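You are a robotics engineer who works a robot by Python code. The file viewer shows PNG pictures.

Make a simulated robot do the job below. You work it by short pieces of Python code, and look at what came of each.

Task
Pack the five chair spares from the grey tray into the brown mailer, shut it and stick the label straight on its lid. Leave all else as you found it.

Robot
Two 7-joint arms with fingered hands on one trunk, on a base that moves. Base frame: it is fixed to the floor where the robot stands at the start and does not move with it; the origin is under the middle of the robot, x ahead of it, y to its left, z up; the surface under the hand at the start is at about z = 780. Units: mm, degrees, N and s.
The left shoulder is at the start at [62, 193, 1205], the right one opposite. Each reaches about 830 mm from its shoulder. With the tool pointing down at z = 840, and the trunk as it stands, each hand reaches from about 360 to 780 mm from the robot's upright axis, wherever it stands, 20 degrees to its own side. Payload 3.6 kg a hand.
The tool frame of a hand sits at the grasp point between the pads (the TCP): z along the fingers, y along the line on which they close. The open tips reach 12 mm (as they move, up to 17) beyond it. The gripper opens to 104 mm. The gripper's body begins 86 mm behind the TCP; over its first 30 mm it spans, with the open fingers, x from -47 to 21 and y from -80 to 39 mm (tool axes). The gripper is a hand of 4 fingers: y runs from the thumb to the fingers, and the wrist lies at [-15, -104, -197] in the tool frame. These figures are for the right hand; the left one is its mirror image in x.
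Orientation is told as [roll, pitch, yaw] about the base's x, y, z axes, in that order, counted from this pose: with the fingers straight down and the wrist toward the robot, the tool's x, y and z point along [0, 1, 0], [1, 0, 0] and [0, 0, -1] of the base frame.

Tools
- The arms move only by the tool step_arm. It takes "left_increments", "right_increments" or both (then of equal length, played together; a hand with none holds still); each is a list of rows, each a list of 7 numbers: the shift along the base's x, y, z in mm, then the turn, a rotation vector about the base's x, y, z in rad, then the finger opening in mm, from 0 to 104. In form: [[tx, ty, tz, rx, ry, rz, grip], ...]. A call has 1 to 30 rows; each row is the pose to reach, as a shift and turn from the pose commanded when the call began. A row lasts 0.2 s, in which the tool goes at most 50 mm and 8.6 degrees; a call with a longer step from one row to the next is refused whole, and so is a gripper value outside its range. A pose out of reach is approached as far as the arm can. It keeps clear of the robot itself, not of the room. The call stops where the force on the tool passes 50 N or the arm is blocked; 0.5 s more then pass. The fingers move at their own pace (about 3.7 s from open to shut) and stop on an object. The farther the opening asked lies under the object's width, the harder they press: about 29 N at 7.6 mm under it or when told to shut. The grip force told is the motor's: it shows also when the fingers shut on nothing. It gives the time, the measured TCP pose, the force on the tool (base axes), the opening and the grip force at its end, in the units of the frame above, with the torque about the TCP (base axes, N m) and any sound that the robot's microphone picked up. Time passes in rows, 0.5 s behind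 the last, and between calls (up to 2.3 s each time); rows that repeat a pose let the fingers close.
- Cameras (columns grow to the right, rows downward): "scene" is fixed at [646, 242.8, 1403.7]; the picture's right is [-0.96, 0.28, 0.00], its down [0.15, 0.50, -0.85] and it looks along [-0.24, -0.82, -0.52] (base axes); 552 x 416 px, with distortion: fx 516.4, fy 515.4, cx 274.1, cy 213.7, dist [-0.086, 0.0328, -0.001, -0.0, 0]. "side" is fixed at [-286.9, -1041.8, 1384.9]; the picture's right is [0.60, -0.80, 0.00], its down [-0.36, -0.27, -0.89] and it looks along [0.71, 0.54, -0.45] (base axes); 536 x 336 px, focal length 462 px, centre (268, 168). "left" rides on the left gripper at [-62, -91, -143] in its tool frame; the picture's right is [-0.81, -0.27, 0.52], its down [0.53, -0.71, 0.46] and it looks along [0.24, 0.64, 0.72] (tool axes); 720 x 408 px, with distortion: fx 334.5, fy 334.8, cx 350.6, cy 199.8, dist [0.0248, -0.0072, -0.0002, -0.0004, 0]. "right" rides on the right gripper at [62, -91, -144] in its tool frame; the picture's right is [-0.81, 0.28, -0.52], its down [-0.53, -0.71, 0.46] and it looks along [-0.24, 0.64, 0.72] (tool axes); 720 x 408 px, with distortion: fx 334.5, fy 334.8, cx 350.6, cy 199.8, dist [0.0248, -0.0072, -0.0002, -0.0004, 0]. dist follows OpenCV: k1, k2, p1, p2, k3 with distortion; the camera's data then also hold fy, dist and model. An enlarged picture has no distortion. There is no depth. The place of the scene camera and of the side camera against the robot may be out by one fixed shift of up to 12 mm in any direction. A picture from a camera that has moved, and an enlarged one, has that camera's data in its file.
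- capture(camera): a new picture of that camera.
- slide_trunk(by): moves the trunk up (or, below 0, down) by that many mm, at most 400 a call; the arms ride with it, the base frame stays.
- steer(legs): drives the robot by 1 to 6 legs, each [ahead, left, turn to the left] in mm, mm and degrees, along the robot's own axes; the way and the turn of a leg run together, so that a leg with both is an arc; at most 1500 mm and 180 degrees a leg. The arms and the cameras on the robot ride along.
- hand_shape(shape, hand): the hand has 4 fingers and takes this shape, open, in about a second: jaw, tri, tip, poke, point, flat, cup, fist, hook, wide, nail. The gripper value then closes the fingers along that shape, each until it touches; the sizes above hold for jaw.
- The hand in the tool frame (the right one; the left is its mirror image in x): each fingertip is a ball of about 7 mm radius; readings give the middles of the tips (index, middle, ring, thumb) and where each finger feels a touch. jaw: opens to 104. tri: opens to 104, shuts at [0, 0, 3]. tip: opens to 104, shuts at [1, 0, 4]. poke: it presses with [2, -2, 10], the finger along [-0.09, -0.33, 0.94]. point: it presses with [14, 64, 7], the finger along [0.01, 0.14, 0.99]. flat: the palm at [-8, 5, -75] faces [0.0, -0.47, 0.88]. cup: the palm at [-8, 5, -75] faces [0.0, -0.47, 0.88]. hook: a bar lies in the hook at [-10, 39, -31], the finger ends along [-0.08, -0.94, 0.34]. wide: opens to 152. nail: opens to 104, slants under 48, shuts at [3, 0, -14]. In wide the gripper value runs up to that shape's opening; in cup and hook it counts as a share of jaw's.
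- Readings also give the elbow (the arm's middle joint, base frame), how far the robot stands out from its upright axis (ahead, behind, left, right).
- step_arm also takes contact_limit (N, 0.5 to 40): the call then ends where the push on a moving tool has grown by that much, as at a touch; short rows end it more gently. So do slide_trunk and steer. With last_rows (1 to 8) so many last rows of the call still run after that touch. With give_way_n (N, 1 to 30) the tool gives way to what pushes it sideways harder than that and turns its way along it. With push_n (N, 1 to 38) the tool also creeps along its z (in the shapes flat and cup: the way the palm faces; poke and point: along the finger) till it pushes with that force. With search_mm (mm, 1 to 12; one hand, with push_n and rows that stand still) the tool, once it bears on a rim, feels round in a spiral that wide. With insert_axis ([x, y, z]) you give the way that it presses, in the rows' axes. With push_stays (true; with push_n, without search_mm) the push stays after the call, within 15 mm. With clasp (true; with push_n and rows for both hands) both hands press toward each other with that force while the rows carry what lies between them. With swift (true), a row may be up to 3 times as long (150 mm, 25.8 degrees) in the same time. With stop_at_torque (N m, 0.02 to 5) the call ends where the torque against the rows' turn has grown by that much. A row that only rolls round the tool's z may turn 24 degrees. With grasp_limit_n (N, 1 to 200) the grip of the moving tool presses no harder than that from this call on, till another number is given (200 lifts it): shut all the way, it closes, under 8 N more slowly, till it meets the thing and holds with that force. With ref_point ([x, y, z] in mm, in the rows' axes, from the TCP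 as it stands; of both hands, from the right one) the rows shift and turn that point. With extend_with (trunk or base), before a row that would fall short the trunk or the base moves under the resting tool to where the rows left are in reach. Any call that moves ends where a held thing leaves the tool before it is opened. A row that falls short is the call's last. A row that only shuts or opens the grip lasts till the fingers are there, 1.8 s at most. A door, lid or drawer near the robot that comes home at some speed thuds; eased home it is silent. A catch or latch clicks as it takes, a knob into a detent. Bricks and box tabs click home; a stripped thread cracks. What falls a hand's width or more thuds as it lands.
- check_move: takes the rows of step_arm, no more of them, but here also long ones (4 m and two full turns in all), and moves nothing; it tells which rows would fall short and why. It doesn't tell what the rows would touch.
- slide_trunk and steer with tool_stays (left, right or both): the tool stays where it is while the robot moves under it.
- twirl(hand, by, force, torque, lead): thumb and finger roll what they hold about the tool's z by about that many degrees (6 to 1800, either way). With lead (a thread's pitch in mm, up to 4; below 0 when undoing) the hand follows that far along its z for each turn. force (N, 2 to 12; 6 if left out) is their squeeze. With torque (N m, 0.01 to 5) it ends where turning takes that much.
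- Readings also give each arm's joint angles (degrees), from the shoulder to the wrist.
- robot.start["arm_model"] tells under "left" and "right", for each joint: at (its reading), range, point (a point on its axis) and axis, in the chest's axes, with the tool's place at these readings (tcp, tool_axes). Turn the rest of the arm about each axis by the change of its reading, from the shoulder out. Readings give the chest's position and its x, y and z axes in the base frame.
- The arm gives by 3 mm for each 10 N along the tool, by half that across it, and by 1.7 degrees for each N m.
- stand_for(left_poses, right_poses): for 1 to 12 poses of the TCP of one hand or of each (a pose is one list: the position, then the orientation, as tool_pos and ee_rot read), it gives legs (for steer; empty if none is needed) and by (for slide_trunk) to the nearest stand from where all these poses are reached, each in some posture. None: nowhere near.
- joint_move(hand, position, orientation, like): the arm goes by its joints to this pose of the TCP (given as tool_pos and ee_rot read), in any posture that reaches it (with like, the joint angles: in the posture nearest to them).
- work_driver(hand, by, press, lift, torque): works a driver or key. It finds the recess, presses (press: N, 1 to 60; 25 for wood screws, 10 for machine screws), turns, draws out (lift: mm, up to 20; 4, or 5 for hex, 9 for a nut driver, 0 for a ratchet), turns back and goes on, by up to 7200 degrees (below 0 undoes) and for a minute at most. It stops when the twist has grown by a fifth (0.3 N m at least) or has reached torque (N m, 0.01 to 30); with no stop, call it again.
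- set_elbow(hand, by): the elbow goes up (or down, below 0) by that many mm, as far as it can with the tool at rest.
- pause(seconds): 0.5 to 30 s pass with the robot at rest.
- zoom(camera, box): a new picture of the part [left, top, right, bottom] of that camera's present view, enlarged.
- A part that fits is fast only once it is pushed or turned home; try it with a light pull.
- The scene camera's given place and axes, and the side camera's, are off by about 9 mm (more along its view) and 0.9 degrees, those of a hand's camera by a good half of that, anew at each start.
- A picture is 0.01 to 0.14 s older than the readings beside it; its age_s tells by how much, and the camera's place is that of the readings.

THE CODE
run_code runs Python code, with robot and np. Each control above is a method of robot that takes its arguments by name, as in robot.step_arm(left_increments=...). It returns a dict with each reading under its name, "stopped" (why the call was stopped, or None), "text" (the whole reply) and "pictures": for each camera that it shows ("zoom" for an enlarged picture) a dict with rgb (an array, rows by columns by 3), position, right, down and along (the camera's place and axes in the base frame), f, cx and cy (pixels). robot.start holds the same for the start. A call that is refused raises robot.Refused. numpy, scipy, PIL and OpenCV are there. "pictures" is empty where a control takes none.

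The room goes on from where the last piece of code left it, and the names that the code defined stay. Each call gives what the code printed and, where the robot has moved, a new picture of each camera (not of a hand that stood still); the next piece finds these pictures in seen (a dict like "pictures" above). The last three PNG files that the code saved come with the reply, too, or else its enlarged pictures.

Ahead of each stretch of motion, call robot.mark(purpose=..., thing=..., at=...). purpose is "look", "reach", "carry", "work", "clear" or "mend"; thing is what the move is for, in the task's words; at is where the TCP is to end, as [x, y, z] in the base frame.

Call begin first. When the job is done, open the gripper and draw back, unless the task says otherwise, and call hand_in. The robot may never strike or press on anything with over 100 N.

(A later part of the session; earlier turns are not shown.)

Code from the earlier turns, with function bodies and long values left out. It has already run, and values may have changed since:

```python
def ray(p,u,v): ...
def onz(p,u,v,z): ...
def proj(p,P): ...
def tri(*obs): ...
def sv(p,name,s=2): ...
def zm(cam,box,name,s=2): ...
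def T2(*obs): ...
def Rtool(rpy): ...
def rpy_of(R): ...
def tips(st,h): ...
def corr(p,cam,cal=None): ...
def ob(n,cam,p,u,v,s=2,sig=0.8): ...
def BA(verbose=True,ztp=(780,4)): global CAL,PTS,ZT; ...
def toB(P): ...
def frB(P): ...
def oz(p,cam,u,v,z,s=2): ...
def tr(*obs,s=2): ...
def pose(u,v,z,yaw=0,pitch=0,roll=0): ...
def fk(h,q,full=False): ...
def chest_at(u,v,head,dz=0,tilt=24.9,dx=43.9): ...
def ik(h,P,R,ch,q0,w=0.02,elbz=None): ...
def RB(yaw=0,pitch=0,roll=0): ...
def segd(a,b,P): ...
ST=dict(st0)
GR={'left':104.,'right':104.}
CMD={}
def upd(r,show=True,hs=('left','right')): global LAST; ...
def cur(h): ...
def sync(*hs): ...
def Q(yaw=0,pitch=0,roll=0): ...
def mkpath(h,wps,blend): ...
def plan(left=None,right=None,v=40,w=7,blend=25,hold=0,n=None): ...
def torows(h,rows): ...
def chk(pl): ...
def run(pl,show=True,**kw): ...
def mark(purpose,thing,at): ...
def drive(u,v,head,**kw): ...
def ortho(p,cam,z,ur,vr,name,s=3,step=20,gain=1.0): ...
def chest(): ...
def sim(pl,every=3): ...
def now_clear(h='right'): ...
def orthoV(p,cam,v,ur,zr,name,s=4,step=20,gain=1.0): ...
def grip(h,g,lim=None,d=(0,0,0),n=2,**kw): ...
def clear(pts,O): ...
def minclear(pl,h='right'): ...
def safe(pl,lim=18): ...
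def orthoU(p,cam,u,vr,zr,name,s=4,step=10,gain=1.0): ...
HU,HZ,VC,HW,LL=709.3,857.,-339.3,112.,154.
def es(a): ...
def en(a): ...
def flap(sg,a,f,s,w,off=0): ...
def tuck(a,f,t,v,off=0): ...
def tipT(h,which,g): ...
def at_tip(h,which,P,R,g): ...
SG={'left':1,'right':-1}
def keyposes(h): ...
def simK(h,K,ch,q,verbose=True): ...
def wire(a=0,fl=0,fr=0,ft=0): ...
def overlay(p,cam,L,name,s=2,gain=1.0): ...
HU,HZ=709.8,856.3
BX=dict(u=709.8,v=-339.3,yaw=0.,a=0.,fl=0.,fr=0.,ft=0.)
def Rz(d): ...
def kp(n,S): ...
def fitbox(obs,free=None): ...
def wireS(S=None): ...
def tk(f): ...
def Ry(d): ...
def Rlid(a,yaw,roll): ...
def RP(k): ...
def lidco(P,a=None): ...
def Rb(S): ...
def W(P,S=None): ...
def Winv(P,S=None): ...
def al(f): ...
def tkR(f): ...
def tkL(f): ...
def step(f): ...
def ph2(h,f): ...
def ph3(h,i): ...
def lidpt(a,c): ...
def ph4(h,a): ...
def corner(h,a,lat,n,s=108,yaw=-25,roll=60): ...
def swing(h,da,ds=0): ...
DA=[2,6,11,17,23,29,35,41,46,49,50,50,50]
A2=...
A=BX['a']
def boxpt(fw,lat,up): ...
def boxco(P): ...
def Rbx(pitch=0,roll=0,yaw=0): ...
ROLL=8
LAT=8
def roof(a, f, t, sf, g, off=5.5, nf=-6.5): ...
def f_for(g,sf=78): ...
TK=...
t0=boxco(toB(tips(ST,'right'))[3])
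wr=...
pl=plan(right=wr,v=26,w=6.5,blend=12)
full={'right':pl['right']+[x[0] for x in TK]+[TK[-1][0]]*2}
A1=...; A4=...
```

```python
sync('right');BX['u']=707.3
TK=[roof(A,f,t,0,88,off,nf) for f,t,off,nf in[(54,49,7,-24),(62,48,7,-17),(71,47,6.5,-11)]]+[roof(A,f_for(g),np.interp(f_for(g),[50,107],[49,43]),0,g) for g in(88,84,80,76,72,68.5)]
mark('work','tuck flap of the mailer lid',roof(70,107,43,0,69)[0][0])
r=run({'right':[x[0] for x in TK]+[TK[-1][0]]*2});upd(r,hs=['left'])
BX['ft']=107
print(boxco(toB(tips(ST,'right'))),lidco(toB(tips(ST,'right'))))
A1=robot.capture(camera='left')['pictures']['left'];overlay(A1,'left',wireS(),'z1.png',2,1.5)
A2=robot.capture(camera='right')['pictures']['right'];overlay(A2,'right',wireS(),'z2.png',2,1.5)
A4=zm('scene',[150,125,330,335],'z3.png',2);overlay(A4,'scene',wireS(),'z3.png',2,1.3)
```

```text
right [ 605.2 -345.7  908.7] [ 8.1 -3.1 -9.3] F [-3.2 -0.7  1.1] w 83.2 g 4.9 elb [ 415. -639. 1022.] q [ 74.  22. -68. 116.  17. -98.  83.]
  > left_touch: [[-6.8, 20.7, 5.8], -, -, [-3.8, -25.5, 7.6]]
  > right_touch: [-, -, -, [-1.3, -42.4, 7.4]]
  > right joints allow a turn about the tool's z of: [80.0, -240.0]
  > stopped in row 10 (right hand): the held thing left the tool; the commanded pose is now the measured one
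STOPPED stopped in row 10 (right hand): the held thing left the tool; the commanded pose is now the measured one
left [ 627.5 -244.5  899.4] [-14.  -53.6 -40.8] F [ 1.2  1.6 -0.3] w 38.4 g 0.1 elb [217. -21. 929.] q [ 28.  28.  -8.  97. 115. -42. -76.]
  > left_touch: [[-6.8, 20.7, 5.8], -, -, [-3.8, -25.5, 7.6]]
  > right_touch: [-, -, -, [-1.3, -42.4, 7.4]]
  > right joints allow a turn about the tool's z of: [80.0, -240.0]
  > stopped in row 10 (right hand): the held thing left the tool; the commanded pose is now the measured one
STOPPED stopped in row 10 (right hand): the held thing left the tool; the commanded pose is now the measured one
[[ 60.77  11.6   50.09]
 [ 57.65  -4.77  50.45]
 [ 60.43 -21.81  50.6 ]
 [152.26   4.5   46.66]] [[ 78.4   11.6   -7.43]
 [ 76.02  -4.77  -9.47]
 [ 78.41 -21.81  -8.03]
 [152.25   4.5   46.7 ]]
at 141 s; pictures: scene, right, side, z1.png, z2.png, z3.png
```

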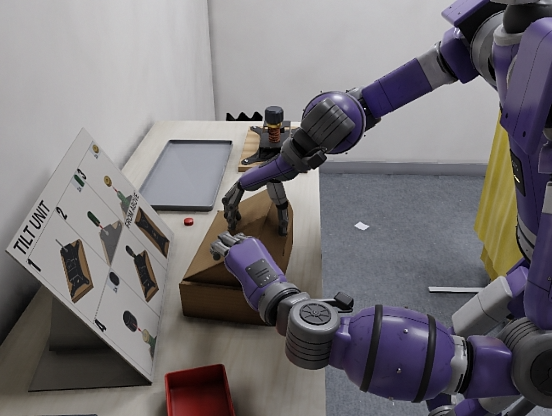

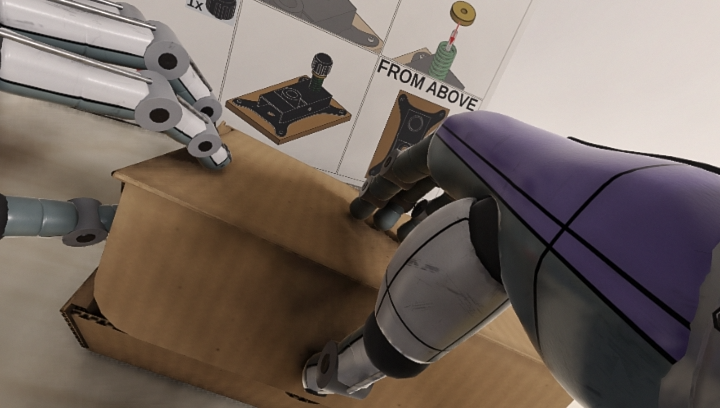

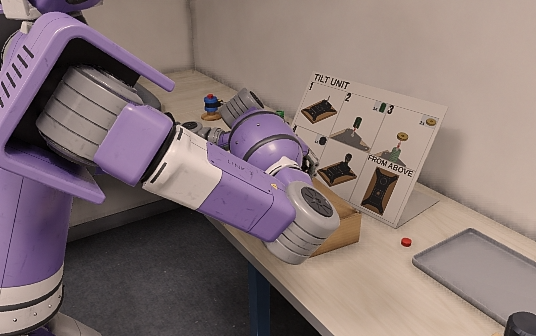

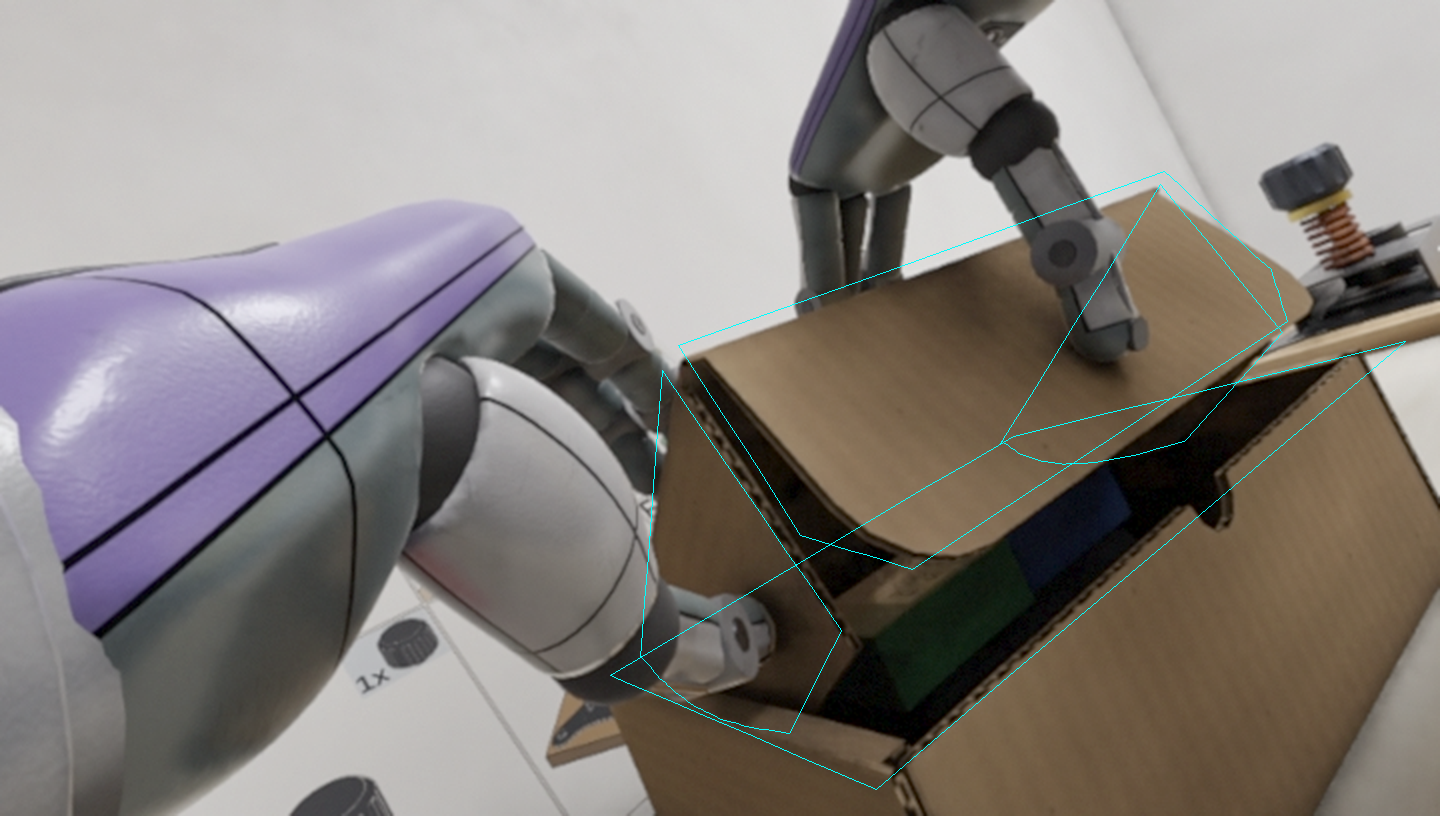

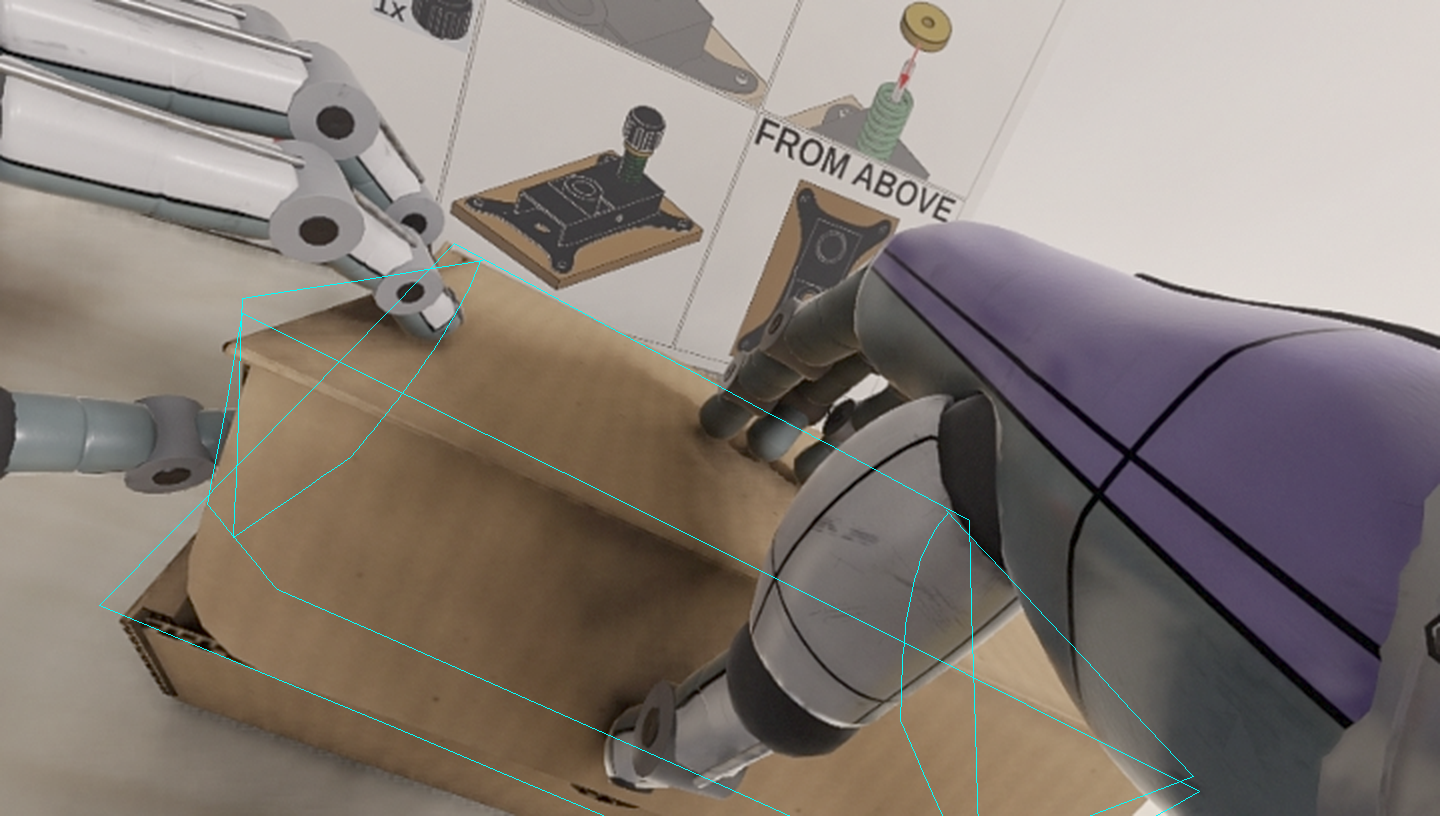

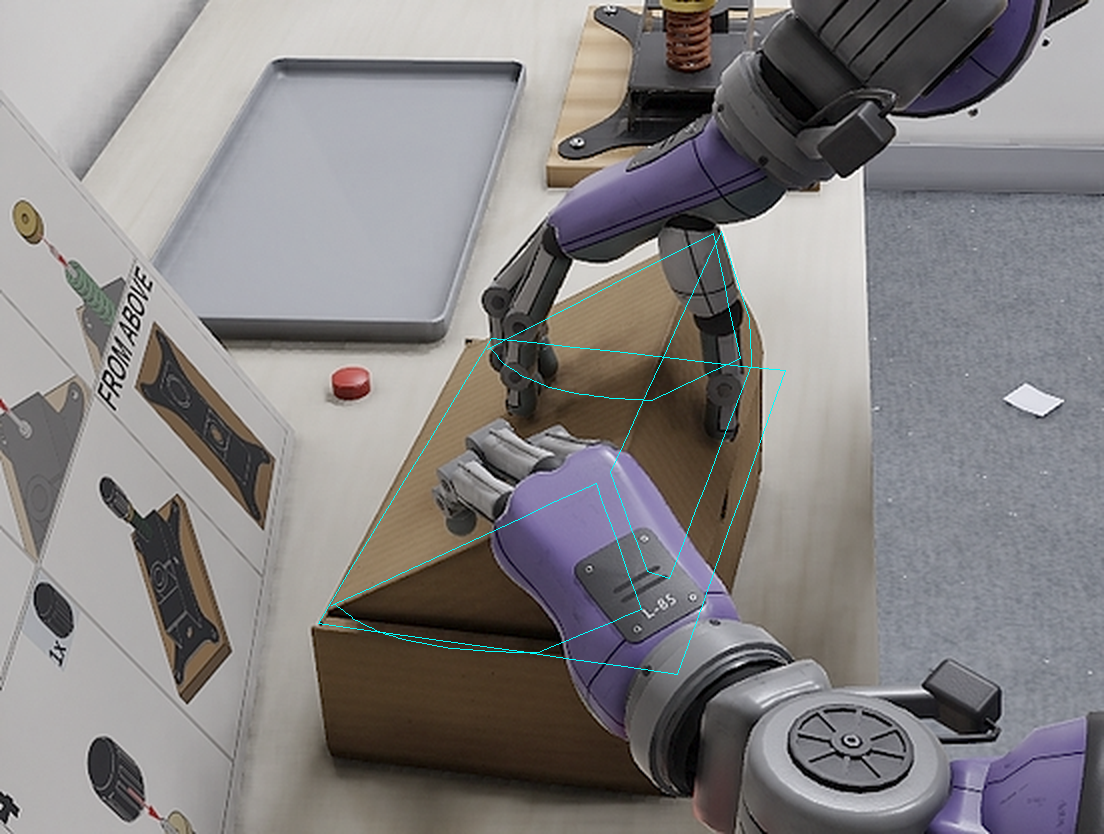

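```python
BX.update(ft=90,a=59)
fitbox([(A4,'scene',2,dict(BLT=(311,628),BLB=(328,755),BRT=(465,340))),(A1,'left',2,dict(tipL=(860,646),lidL=(682,368),FRT=(1361,353),FLT=(879,790))),(A2,'right',2,dict(lidL=(225,347),FLT=(118,618),BLT=(449,244),FLB=(161,694)))],free=['u','v','yaw','a','fl'])
def tuckco(P):
    c=lidco(P);d=np.array([c[0]-LL,c[2]]);n=np.linalg.norm(d);return round(np.degrees(np.arctan2(d[1],d[0])+np.arcsin(7.2/n)),1),round(np.sqrt(n*n-7.2**2),1)
tp=toB(tips(ST,'right'));print(boxco(tp),lidco(tp),tuckco(tp[3]),ST['right_fingertips']);print(lidco(toB(tips(ST,'left'))),boxco(toB(tips(ST,'left'))))
BX['ft']=tuckco(tp[3])[0];overlay(A1,'left',wireS(),'z1.png',2,1.5)
```

```text
{'u': 714.1, 'v': -365.8, 'yaw': -6.9, 'a': 58.4, 'fl': 95.5, 'fr': 97.5, 'ft': 90, 'z': 0.0, 'rx': 0.0, 'ry': 0.0}
{'scene:BLT': 1.4, 'scene:BLB': 1.4, 'scene:BRT': 1.4, 'left:tipL': 1.0, 'left:lidL': 0.9, 'left:FRT': 1.2, 'left:FLT': 3.3, 'right:lidL': 2.1, 'right:FLT': 2.7, 'right:BLT': 3.3, 'right:FLB': 1.9}
[[ 66.54  10.52  50.09]
 [ 64.22  -5.98  50.45]
 [ 67.81 -22.86  50.6 ]
 [158.27   7.83  46.66]] [[ 82.93  10.52  -7.74]
 [ 81.14  -5.98  -9.26]
 [ 84.28 -22.86  -7.5 ]
 [159.22   7.83  43.32]] (np.float64(92.6), np.float64(43.0)) [[4.8, 43.6, 5.4], [-11.4, 46.6, 2.9], [-28.2, 43.7, 0.2], [-1.3, -48.0, 3.0]]
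[[108.6   93.01  -7.11]
 [ 98.48 105.72 -11.69]
 [ 90.7  120.09 -15.89]
 [105.38 116.28  43.75]] [[ 88.72  93.01  63.03]
 [ 77.71 105.72  61.62]
 [ 68.88 120.09  61.11]
 [112.66 116.28  18.04]]
at 141 s; pictures: z1.png
```

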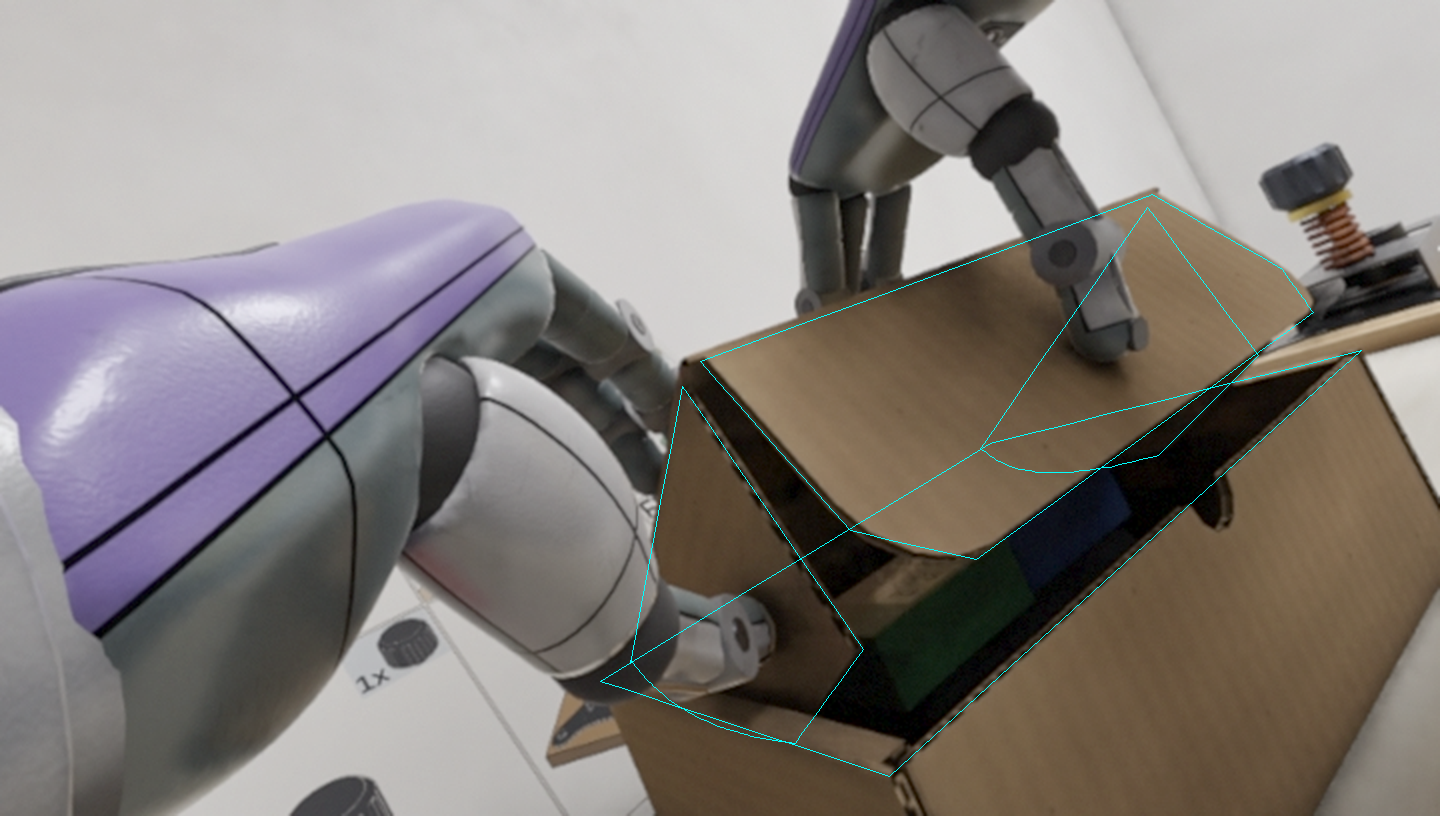

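```python
import inspect
print(BX, A)
print(CMD, GR)
ps=zm('scene',[150,125,330,335],'s.png'); pd=zm('side',[225,100,385,265],'d.png')
```

```text
{'u': 714.1362220997497, 'v': -365.77300144024514, 'yaw': -6.943774016950227, 'a': 58.35639804467097, 'fl': 95.49112209898064, 'fr': 97.48628336340302, 'ft': np.float64(92.6), 'z': 0.0, 'rx': 0.0, 'ry': 0.0} 55.91264592175214
{'left': (array([ 628.26, -245.08,  901.2 ]), array([[ 0.78,  0.45,  0.43],
       [ 0.61, -0.39, -0.69],
       [-0.14,  0.81, -0.57]])), 'right': (array([ 605.25, -345.69,  908.7 ]), array([[ 0.15,  0.99,  0.08],
       [ 0.98, -0.16,  0.13],
       [ 0.14,  0.05, -0.99]]))} {'left': 40.0, 'right': 68.5}
at 141 s; pictures: s.png, d.png
```

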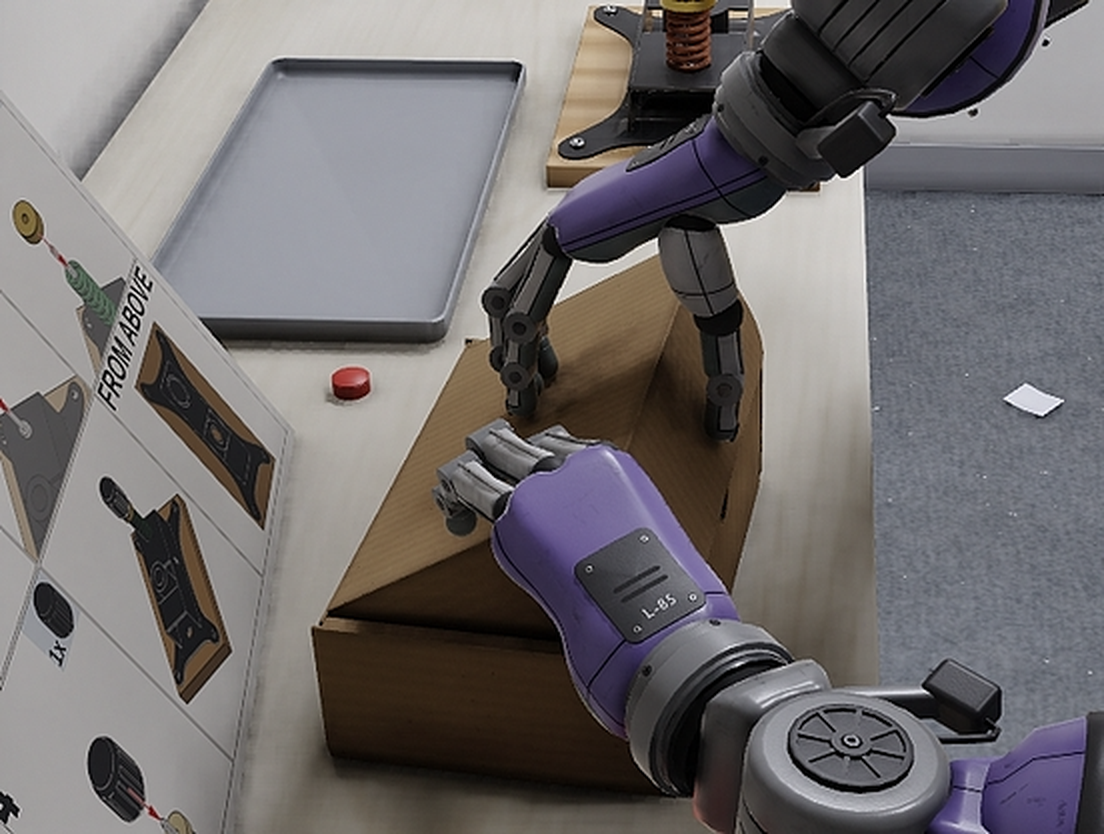

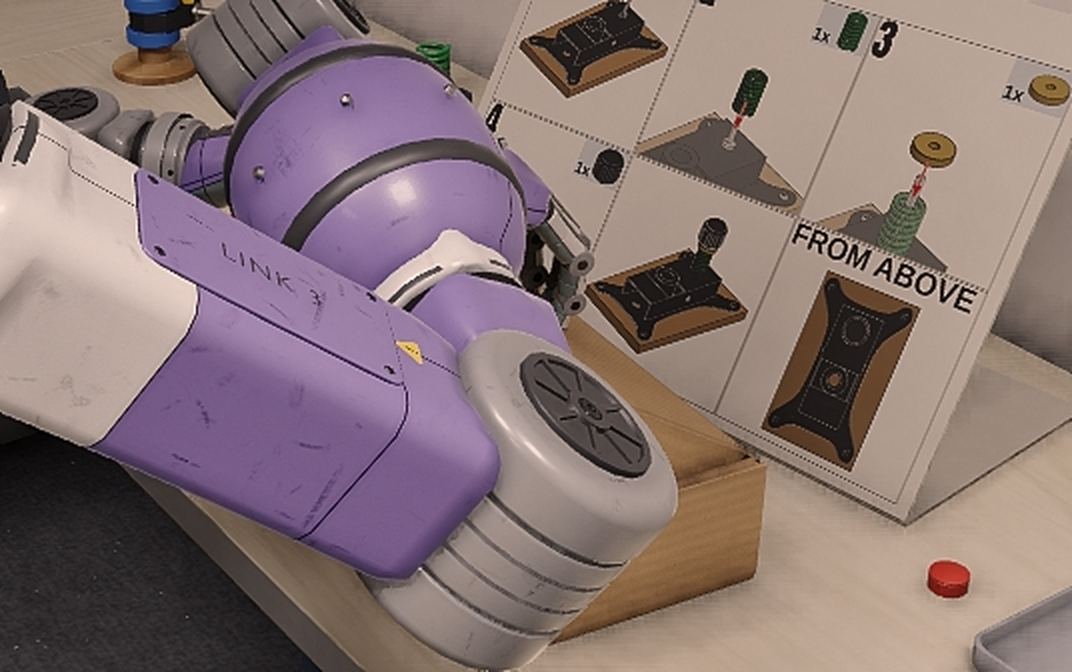

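```python
print(ST['text'])
for h in ('left','right'):
    T=[toB(t) for t in tips(ST,h)]
    for n,t in zip('imrt',T): print(h,n,t.round(1),'lid',lidco(t).round(1),'box',boxco(t).round(1))
print(tuckco(toB(tips(ST,'right')[3])))
pl_=robot.capture(camera='left')['pictures']['left']; pr_=robot.capture(camera='right')['pictures']['right']
overlay(pl_,'left',wireS(),'l.png',2,1.6); overlay(pr_,'right',wireS(),'r.png',2,1.6); overlay(ps,'scene',wireS(),'s.png',2,1.5)
```

```text
t: 140.3
left_tool_pos: [510.3, -439.5, 899.4]
left_ee_rot: [-14.0, -53.6, -60.2]
left_ft_force: [1.7, 1.1, -0.3]
left_moment: [0.01, -0.02, -0.03]
left_gripper_width: 38.4
left_grasp_force: 0.1
left_shape: jaw
left_fingertips: [[-6.3, 27.5, 5.4], [10.5, 27.6, 3.8], [26.8, 26.8, -0.5], [-0.4, -28.2, 4.2]]
left_touch: [[-6.8, 20.7, 5.8], -, -, [-3.8, -25.5, 7.6]]
left_joint angles: [27.5, 27.7, -8.3, 96.6, 114.6, -41.8, -76.0]
left_elbow: [197.8, -91.7, 929.2]
right_tool_pos: [455.6, -527.5, 908.7]
right_ee_rot: [8.1, -3.1, -28.7]
right_ft_force: [-3.3, 0.4, 1.1]
right_moment: [0.03, 0.08, 0.02]
right_gripper_width: 83.2
right_grasp_force: 4.9
right_shape: jaw
right_fingertips: [[4.8, 43.6, 5.4], [-11.4, 46.6, 2.9], [-28.2, 43.7, 0.2], [-1.3, -48.0, 3.0]]
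right_touch: [-, -, -, [-1.3, -42.4, 7.4]]
right_joint angles: [74.4, 22.3, -67.7, 115.6, 16.7, -97.6, 82.9]
right_elbow: [178.6, -740.6, 1021.7]
right joints allow a turn about the tool's z of: [80.0, -240.0]
trunk travel left (down, up): [-437.0, 99.0]
robot x, y, heading: [-9.2, -371.1, -19.1]
stands out: [557.0, 260.0, 401.0, 352.0]
chest position: [32.8, -387.5, 1214.5]
chest axes: [[0.8573, -0.2992, -0.4189], [0.3295, 0.9442, -0.0001], [0.3956, -0.138, 0.908]]
stopped in row 10 (right hand): the held thing left the tool; the commanded pose is now the measured one
left i [ 637.3 -262.7  919.3] lid [108.6  93.   -7.1] box [88.7 93.  63. ]
left m [ 649.8 -251.4  917.9] lid [ 98.5 105.7 -11.7] box [ 77.7 105.7  61.6]
left r [ 660.3 -238.2  917.4] lid [ 90.7 120.1 -15.9] box [ 68.9 120.1  61.1]
left t [ 616.4 -236.7  874.3] lid [105.4 116.3  43.7] box [112.7 116.3  18. ]
right i [ 649.4 -347.3  906.4] lid [82.9 10.5 -7.7] box [66.5 10.5 50.1]
right m [ 649.7 -363.9  906.7] lid [81.1 -6.  -9.3] box [64.2 -6.  50.4]
right r [ 644.1 -380.3  906.9] lid [ 84.3 -22.9  -7.5] box [ 67.8 -22.9  50.6]
right t [ 558.  -338.9  903. ] lid [159.2   7.8  43.3] box [158.3   7.8  46.7]
(np.float64(92.6), np.float64(43.0))
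at 141 s; pictures: l.png, r.png, s.png
```

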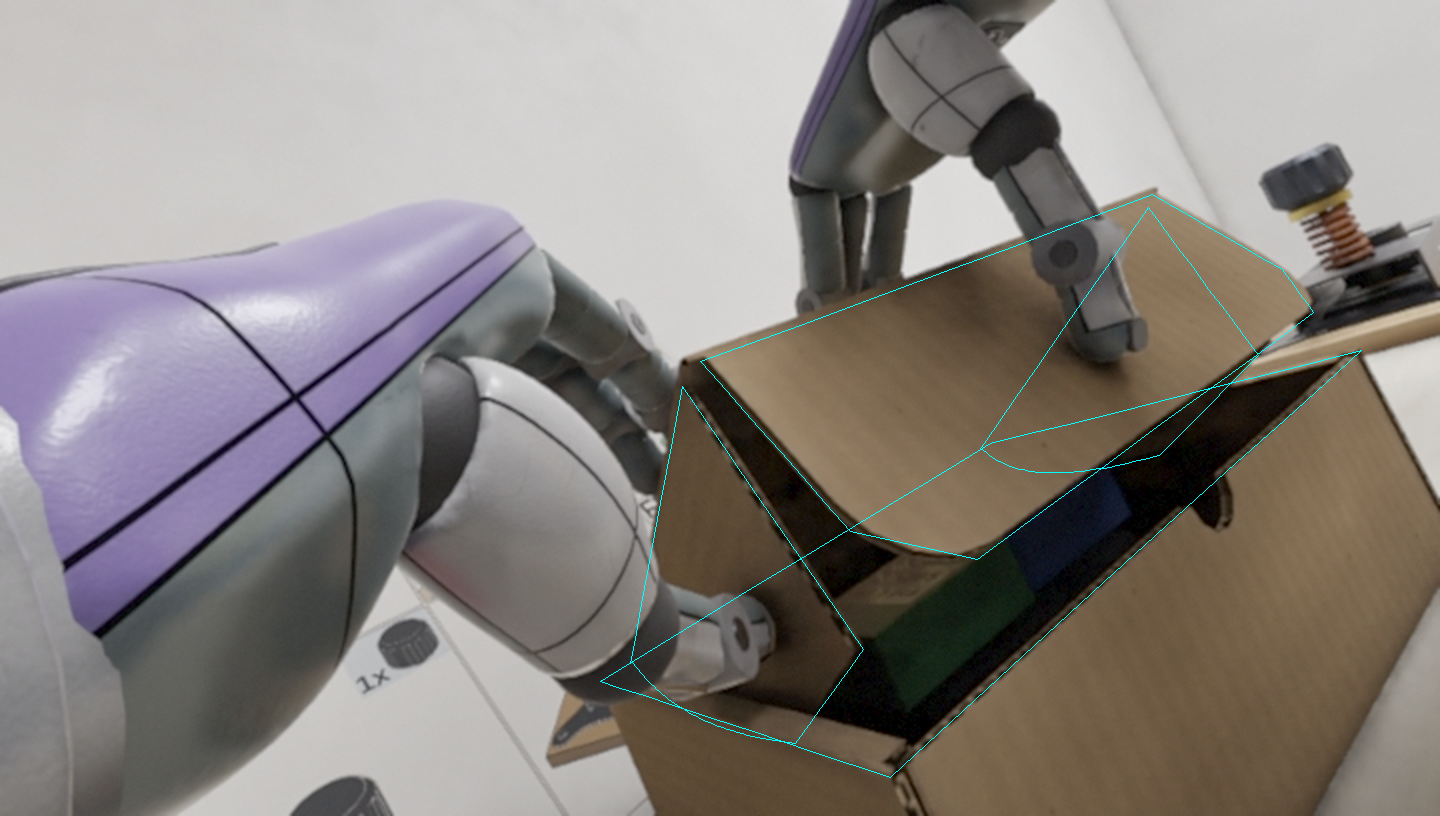

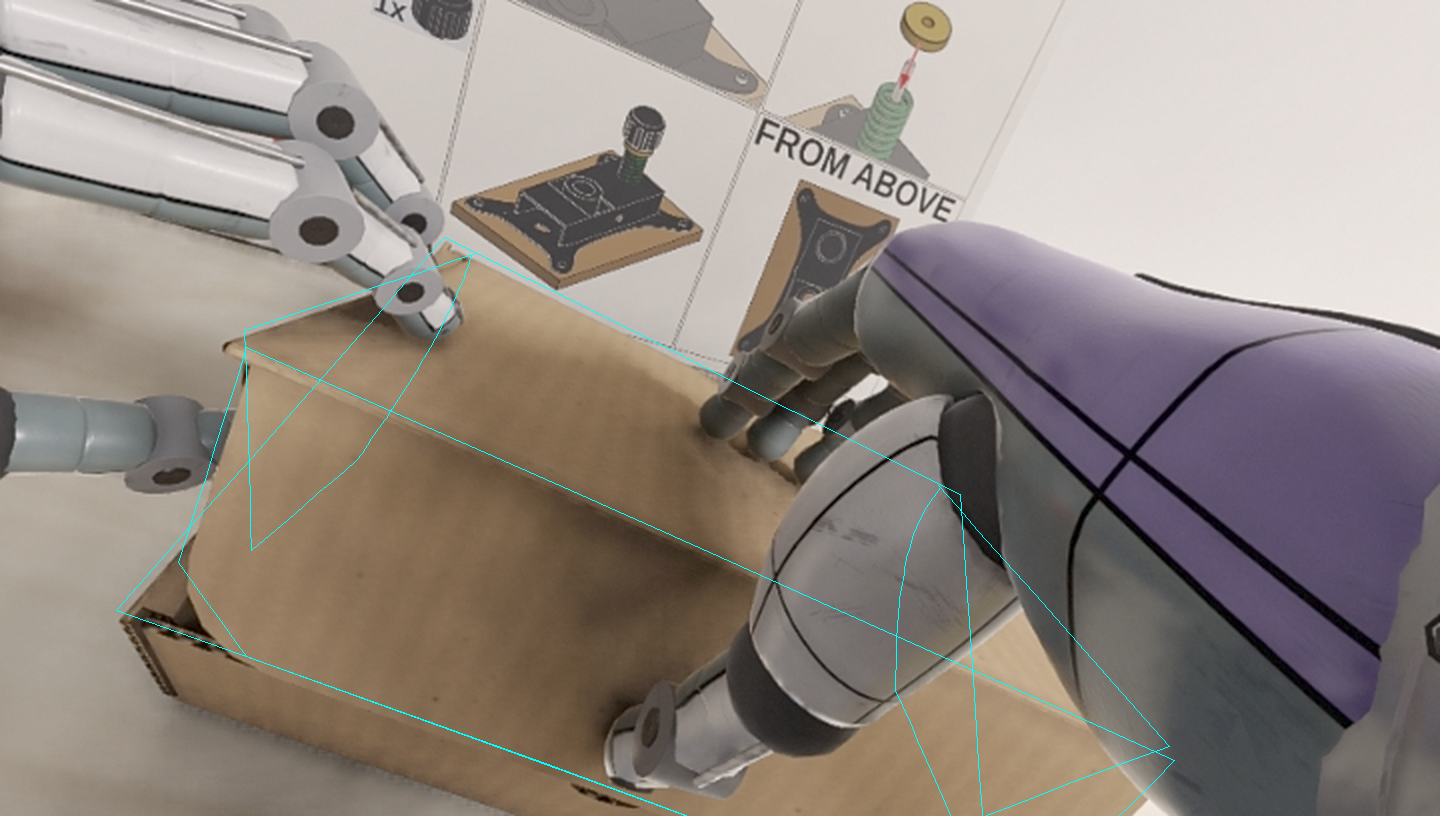

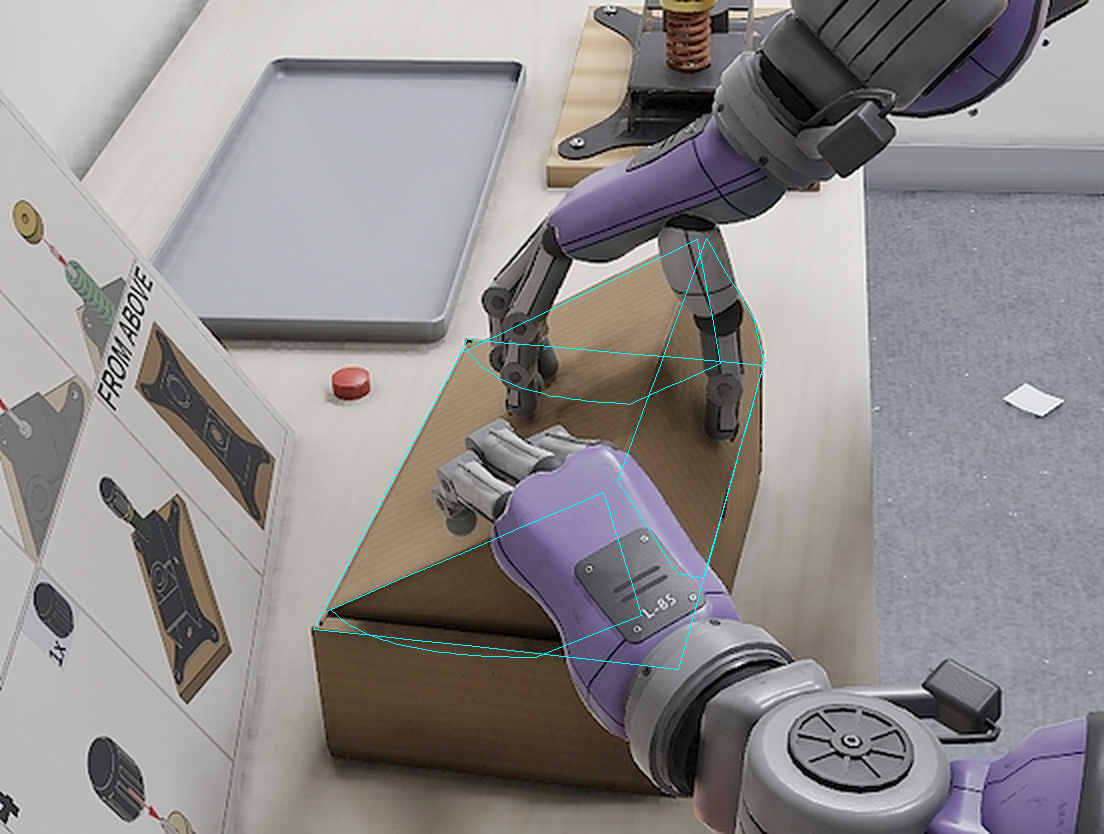

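```python
sync('right')
mark('work','mailer tuck flap',CMD['right'][0])
r=grip('right',58,lim=10,n=4)
def rep(hs=('left','right')):
    for h in hs:
        T=[toB(t) for t in tips(ST,h)]
        for n,t in zip('imrt',T): print(h,n,t.round(1),'lid',lidco(t).round(1),'box',boxco(t).round(1))
    print('tuck',tuckco(toB(tips(ST,'right')[3])), ST['right_fingertips'])
rep()
pl_=robot.capture(camera='left')['pictures']['left']; ps=zm('scene',[150,125,330,335],'s.png')
overlay(pl_,'left',wireS(),'l.png',2,1.6); overlay(ps,'scene',wireS(),'s.png',2,1.5)
```

```text
right [ 605.2 -345.7  908.8] [ 8.1 -3.1 -9.3] F [-3.  -1.1  2.4] w 82.5 g 5.3 elb [ 415. -639. 1022.] q [ 74.  22. -68. 116.  17. -98.  83.]
  > left_mean force: [1.5, 0.94, -0.07]
  > left_touch: [-, -, -, [-4.1, -27.7, 7.6]]
  > right_mean force: [-2.7, 0.44, 1.98]
  > right_touch: [-, -, -, [-0.7, -41.8, 7.4]]
  > right joints allow a turn about the tool's z of: [80.0, -240.0]
left i [ 635.8 -261.4  920. ] lid [110.4  94.2  -6.9] box [90.4 94.2 63.7]
left m [ 649.6 -251.7  918.6] lid [ 99.  105.4 -12.2] box [ 77.9 105.4  62.3]
left r [ 660.1 -238.5  918.1] lid [ 91.2 119.8 -16.4] box [ 69.1 119.8  61.8]
left t [ 615.9 -235.8  877. ] lid [107.3 117.2  41.8] box [113.2 117.2  20.7]
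right i [ 648.2 -345.4  907.5] lid [84.7 12.3 -7.9] box [67.9 12.3 51.2]
right m [ 647.9 -362.8  905.2] lid [81.9 -5.  -6.9] box [66.1 -5.  48.9]
right r [ 641.8 -379.9  907.4] lid [ 86.5 -22.8  -6.7] box [ 70.1 -22.8  51.1]
right t [ 559.2 -339.   902.2] lid [157.8   7.9  43.3] box [157.    7.9  45.9]
tuck (np.float64(94.6), np.float64(42.8)) [[6.7, 42.3, 4.6], [-10.7, 44.7, 4.6], [-28.1, 41.5, -0.3], [-1.3, -46.7, 3.9]]
at 142 s; pictures: scene, left, side, l.png, s.png
```

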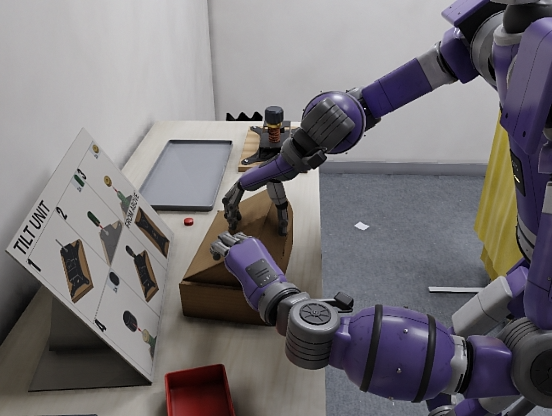

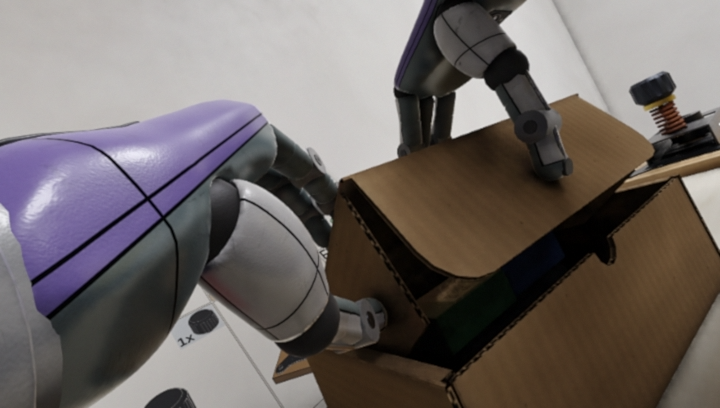

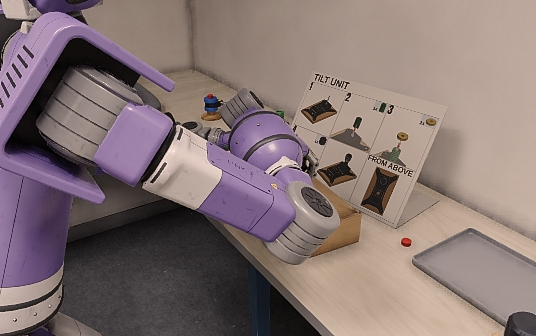

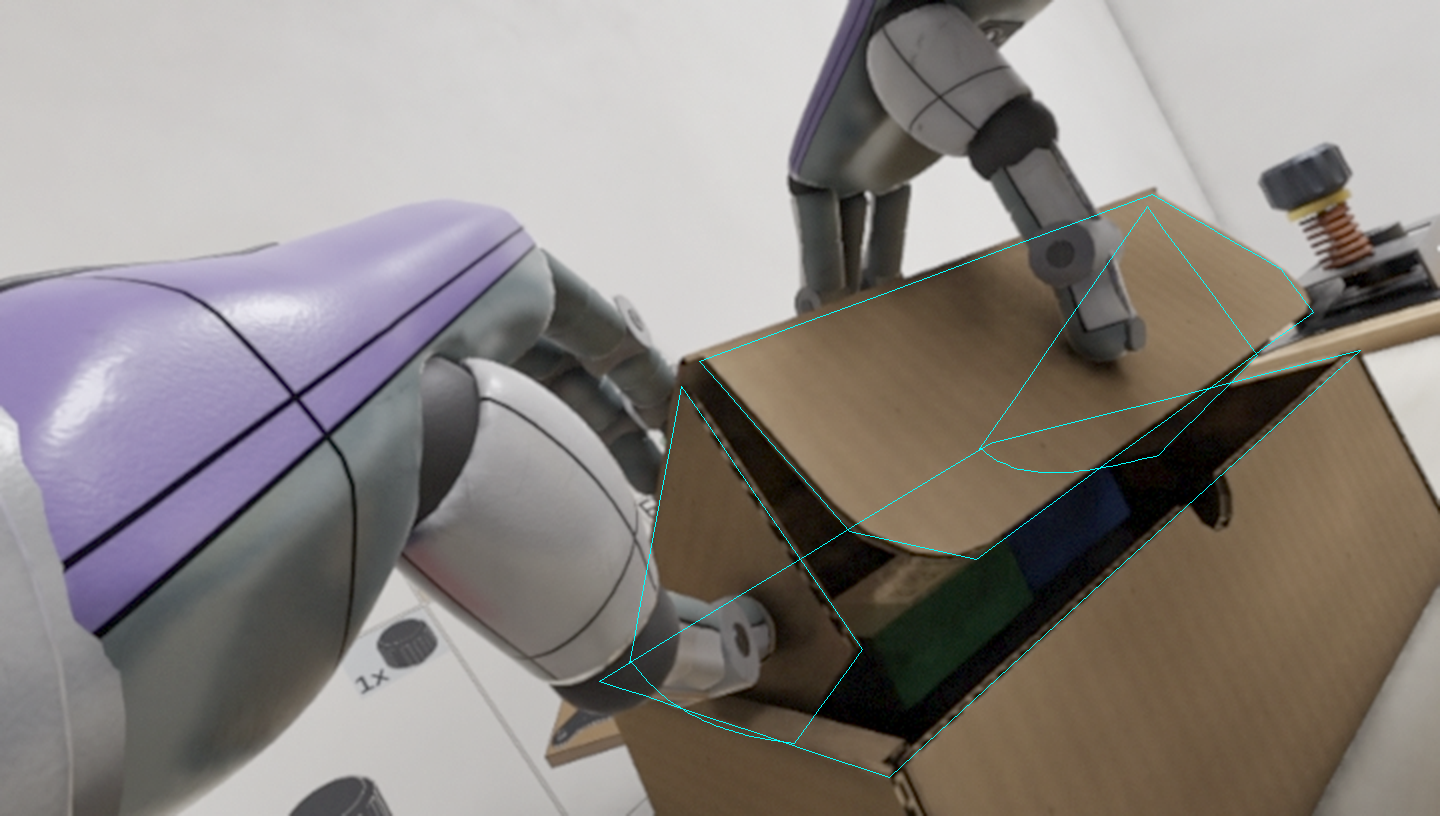

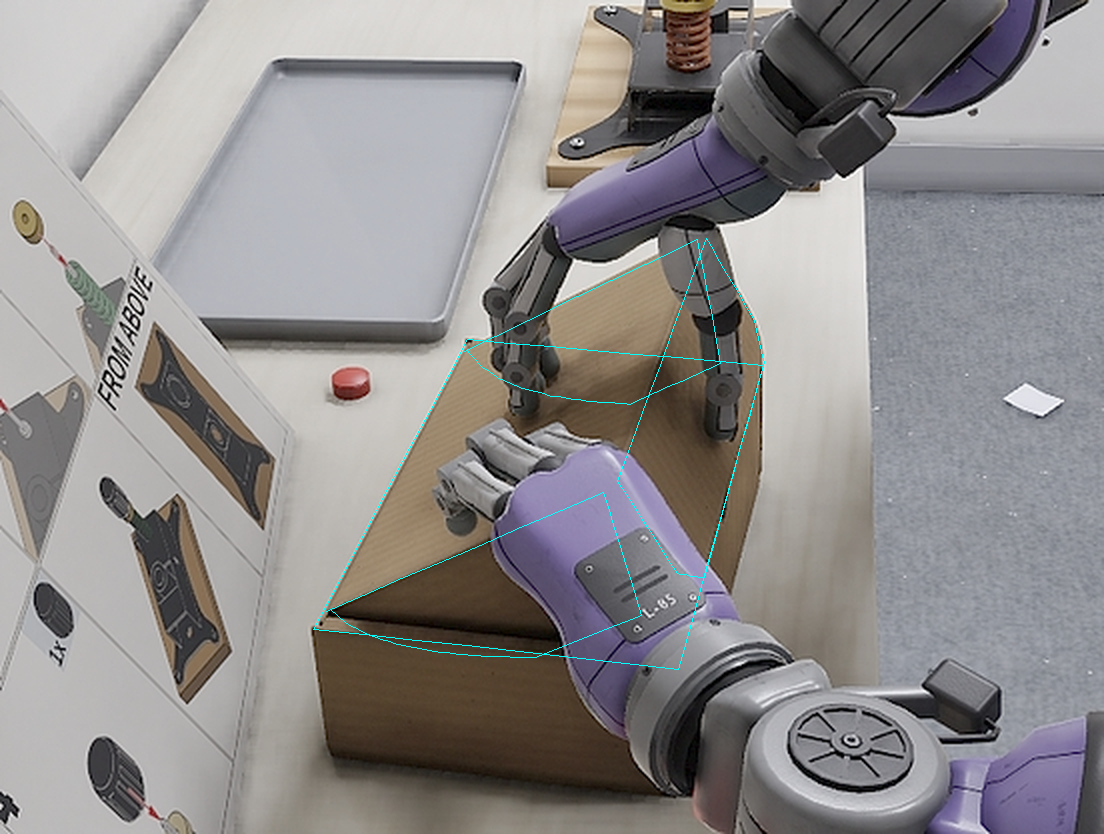

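```python
r0=robot.capture(camera='left'); print({k:r0[k] for k in r0 if 'right_g' in k or k=='t' or 'right_finger' in k})
mark('work','mailer tuck flap',CMD['right'][0])
r=grip('right',54,lim=200,n=3)
print(r['t'])
rep(['right'])
pl_=robot.capture(camera='left')['pictures']['left']; ps=zm('scene',[150,125,330,335],'s.png')
overlay(pl_,'left',wireS(),'l.png',2,1.6); overlay(ps,'scene',wireS(),'s.png',2,1.5)
```

```text
{}
right [ 605.2 -345.7  908.5] [ 8.1 -3.2 -9.3] F [-2.3  0.  -0.1] w 82.3 g 5.0 elb [ 418. -640. 1023.] q [ 74.  22. -68. 116.  17. -98.  83.]
  > left_mean force: [1.28, 0.82, 0.52]
  > left_touch: [[-6.6, 19.7, 5.6], -, -, [-3.3, -20.8, 8.5]]
  > right_mean force: [-2.66, 0.49, 1.46]
  > right_touch: [-, -, -, [-1.3, -41.8, 6.9]]
  > right joints allow a turn about the tool's z of: [80.0, -240.0]
143.0
right i [ 648.2 -345.4  907.3] lid [84.5 12.3 -7.8] box [67.9 12.3 51. ]
right m [ 647.9 -362.8  904.9] lid [81.8 -5.  -6.7] box [66.1 -5.  48.6]
right r [ 641.8 -379.9  907.2] lid [ 86.4 -22.8  -6.5] box [ 70.1 -22.8  50.9]
right t [ 559.2 -339.   901.9] lid [157.6   7.9  43.6] box [157.    7.9  45.6]
tuck (np.float64(94.8), np.float64(43.1)) [[6.7, 42.3, 4.6], [-10.7, 44.7, 4.6], [-28.1, 41.5, -0.3], [-1.3, -46.7, 3.9]]
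at 143 s; pictures: scene, left, side, l.png, s.png
```

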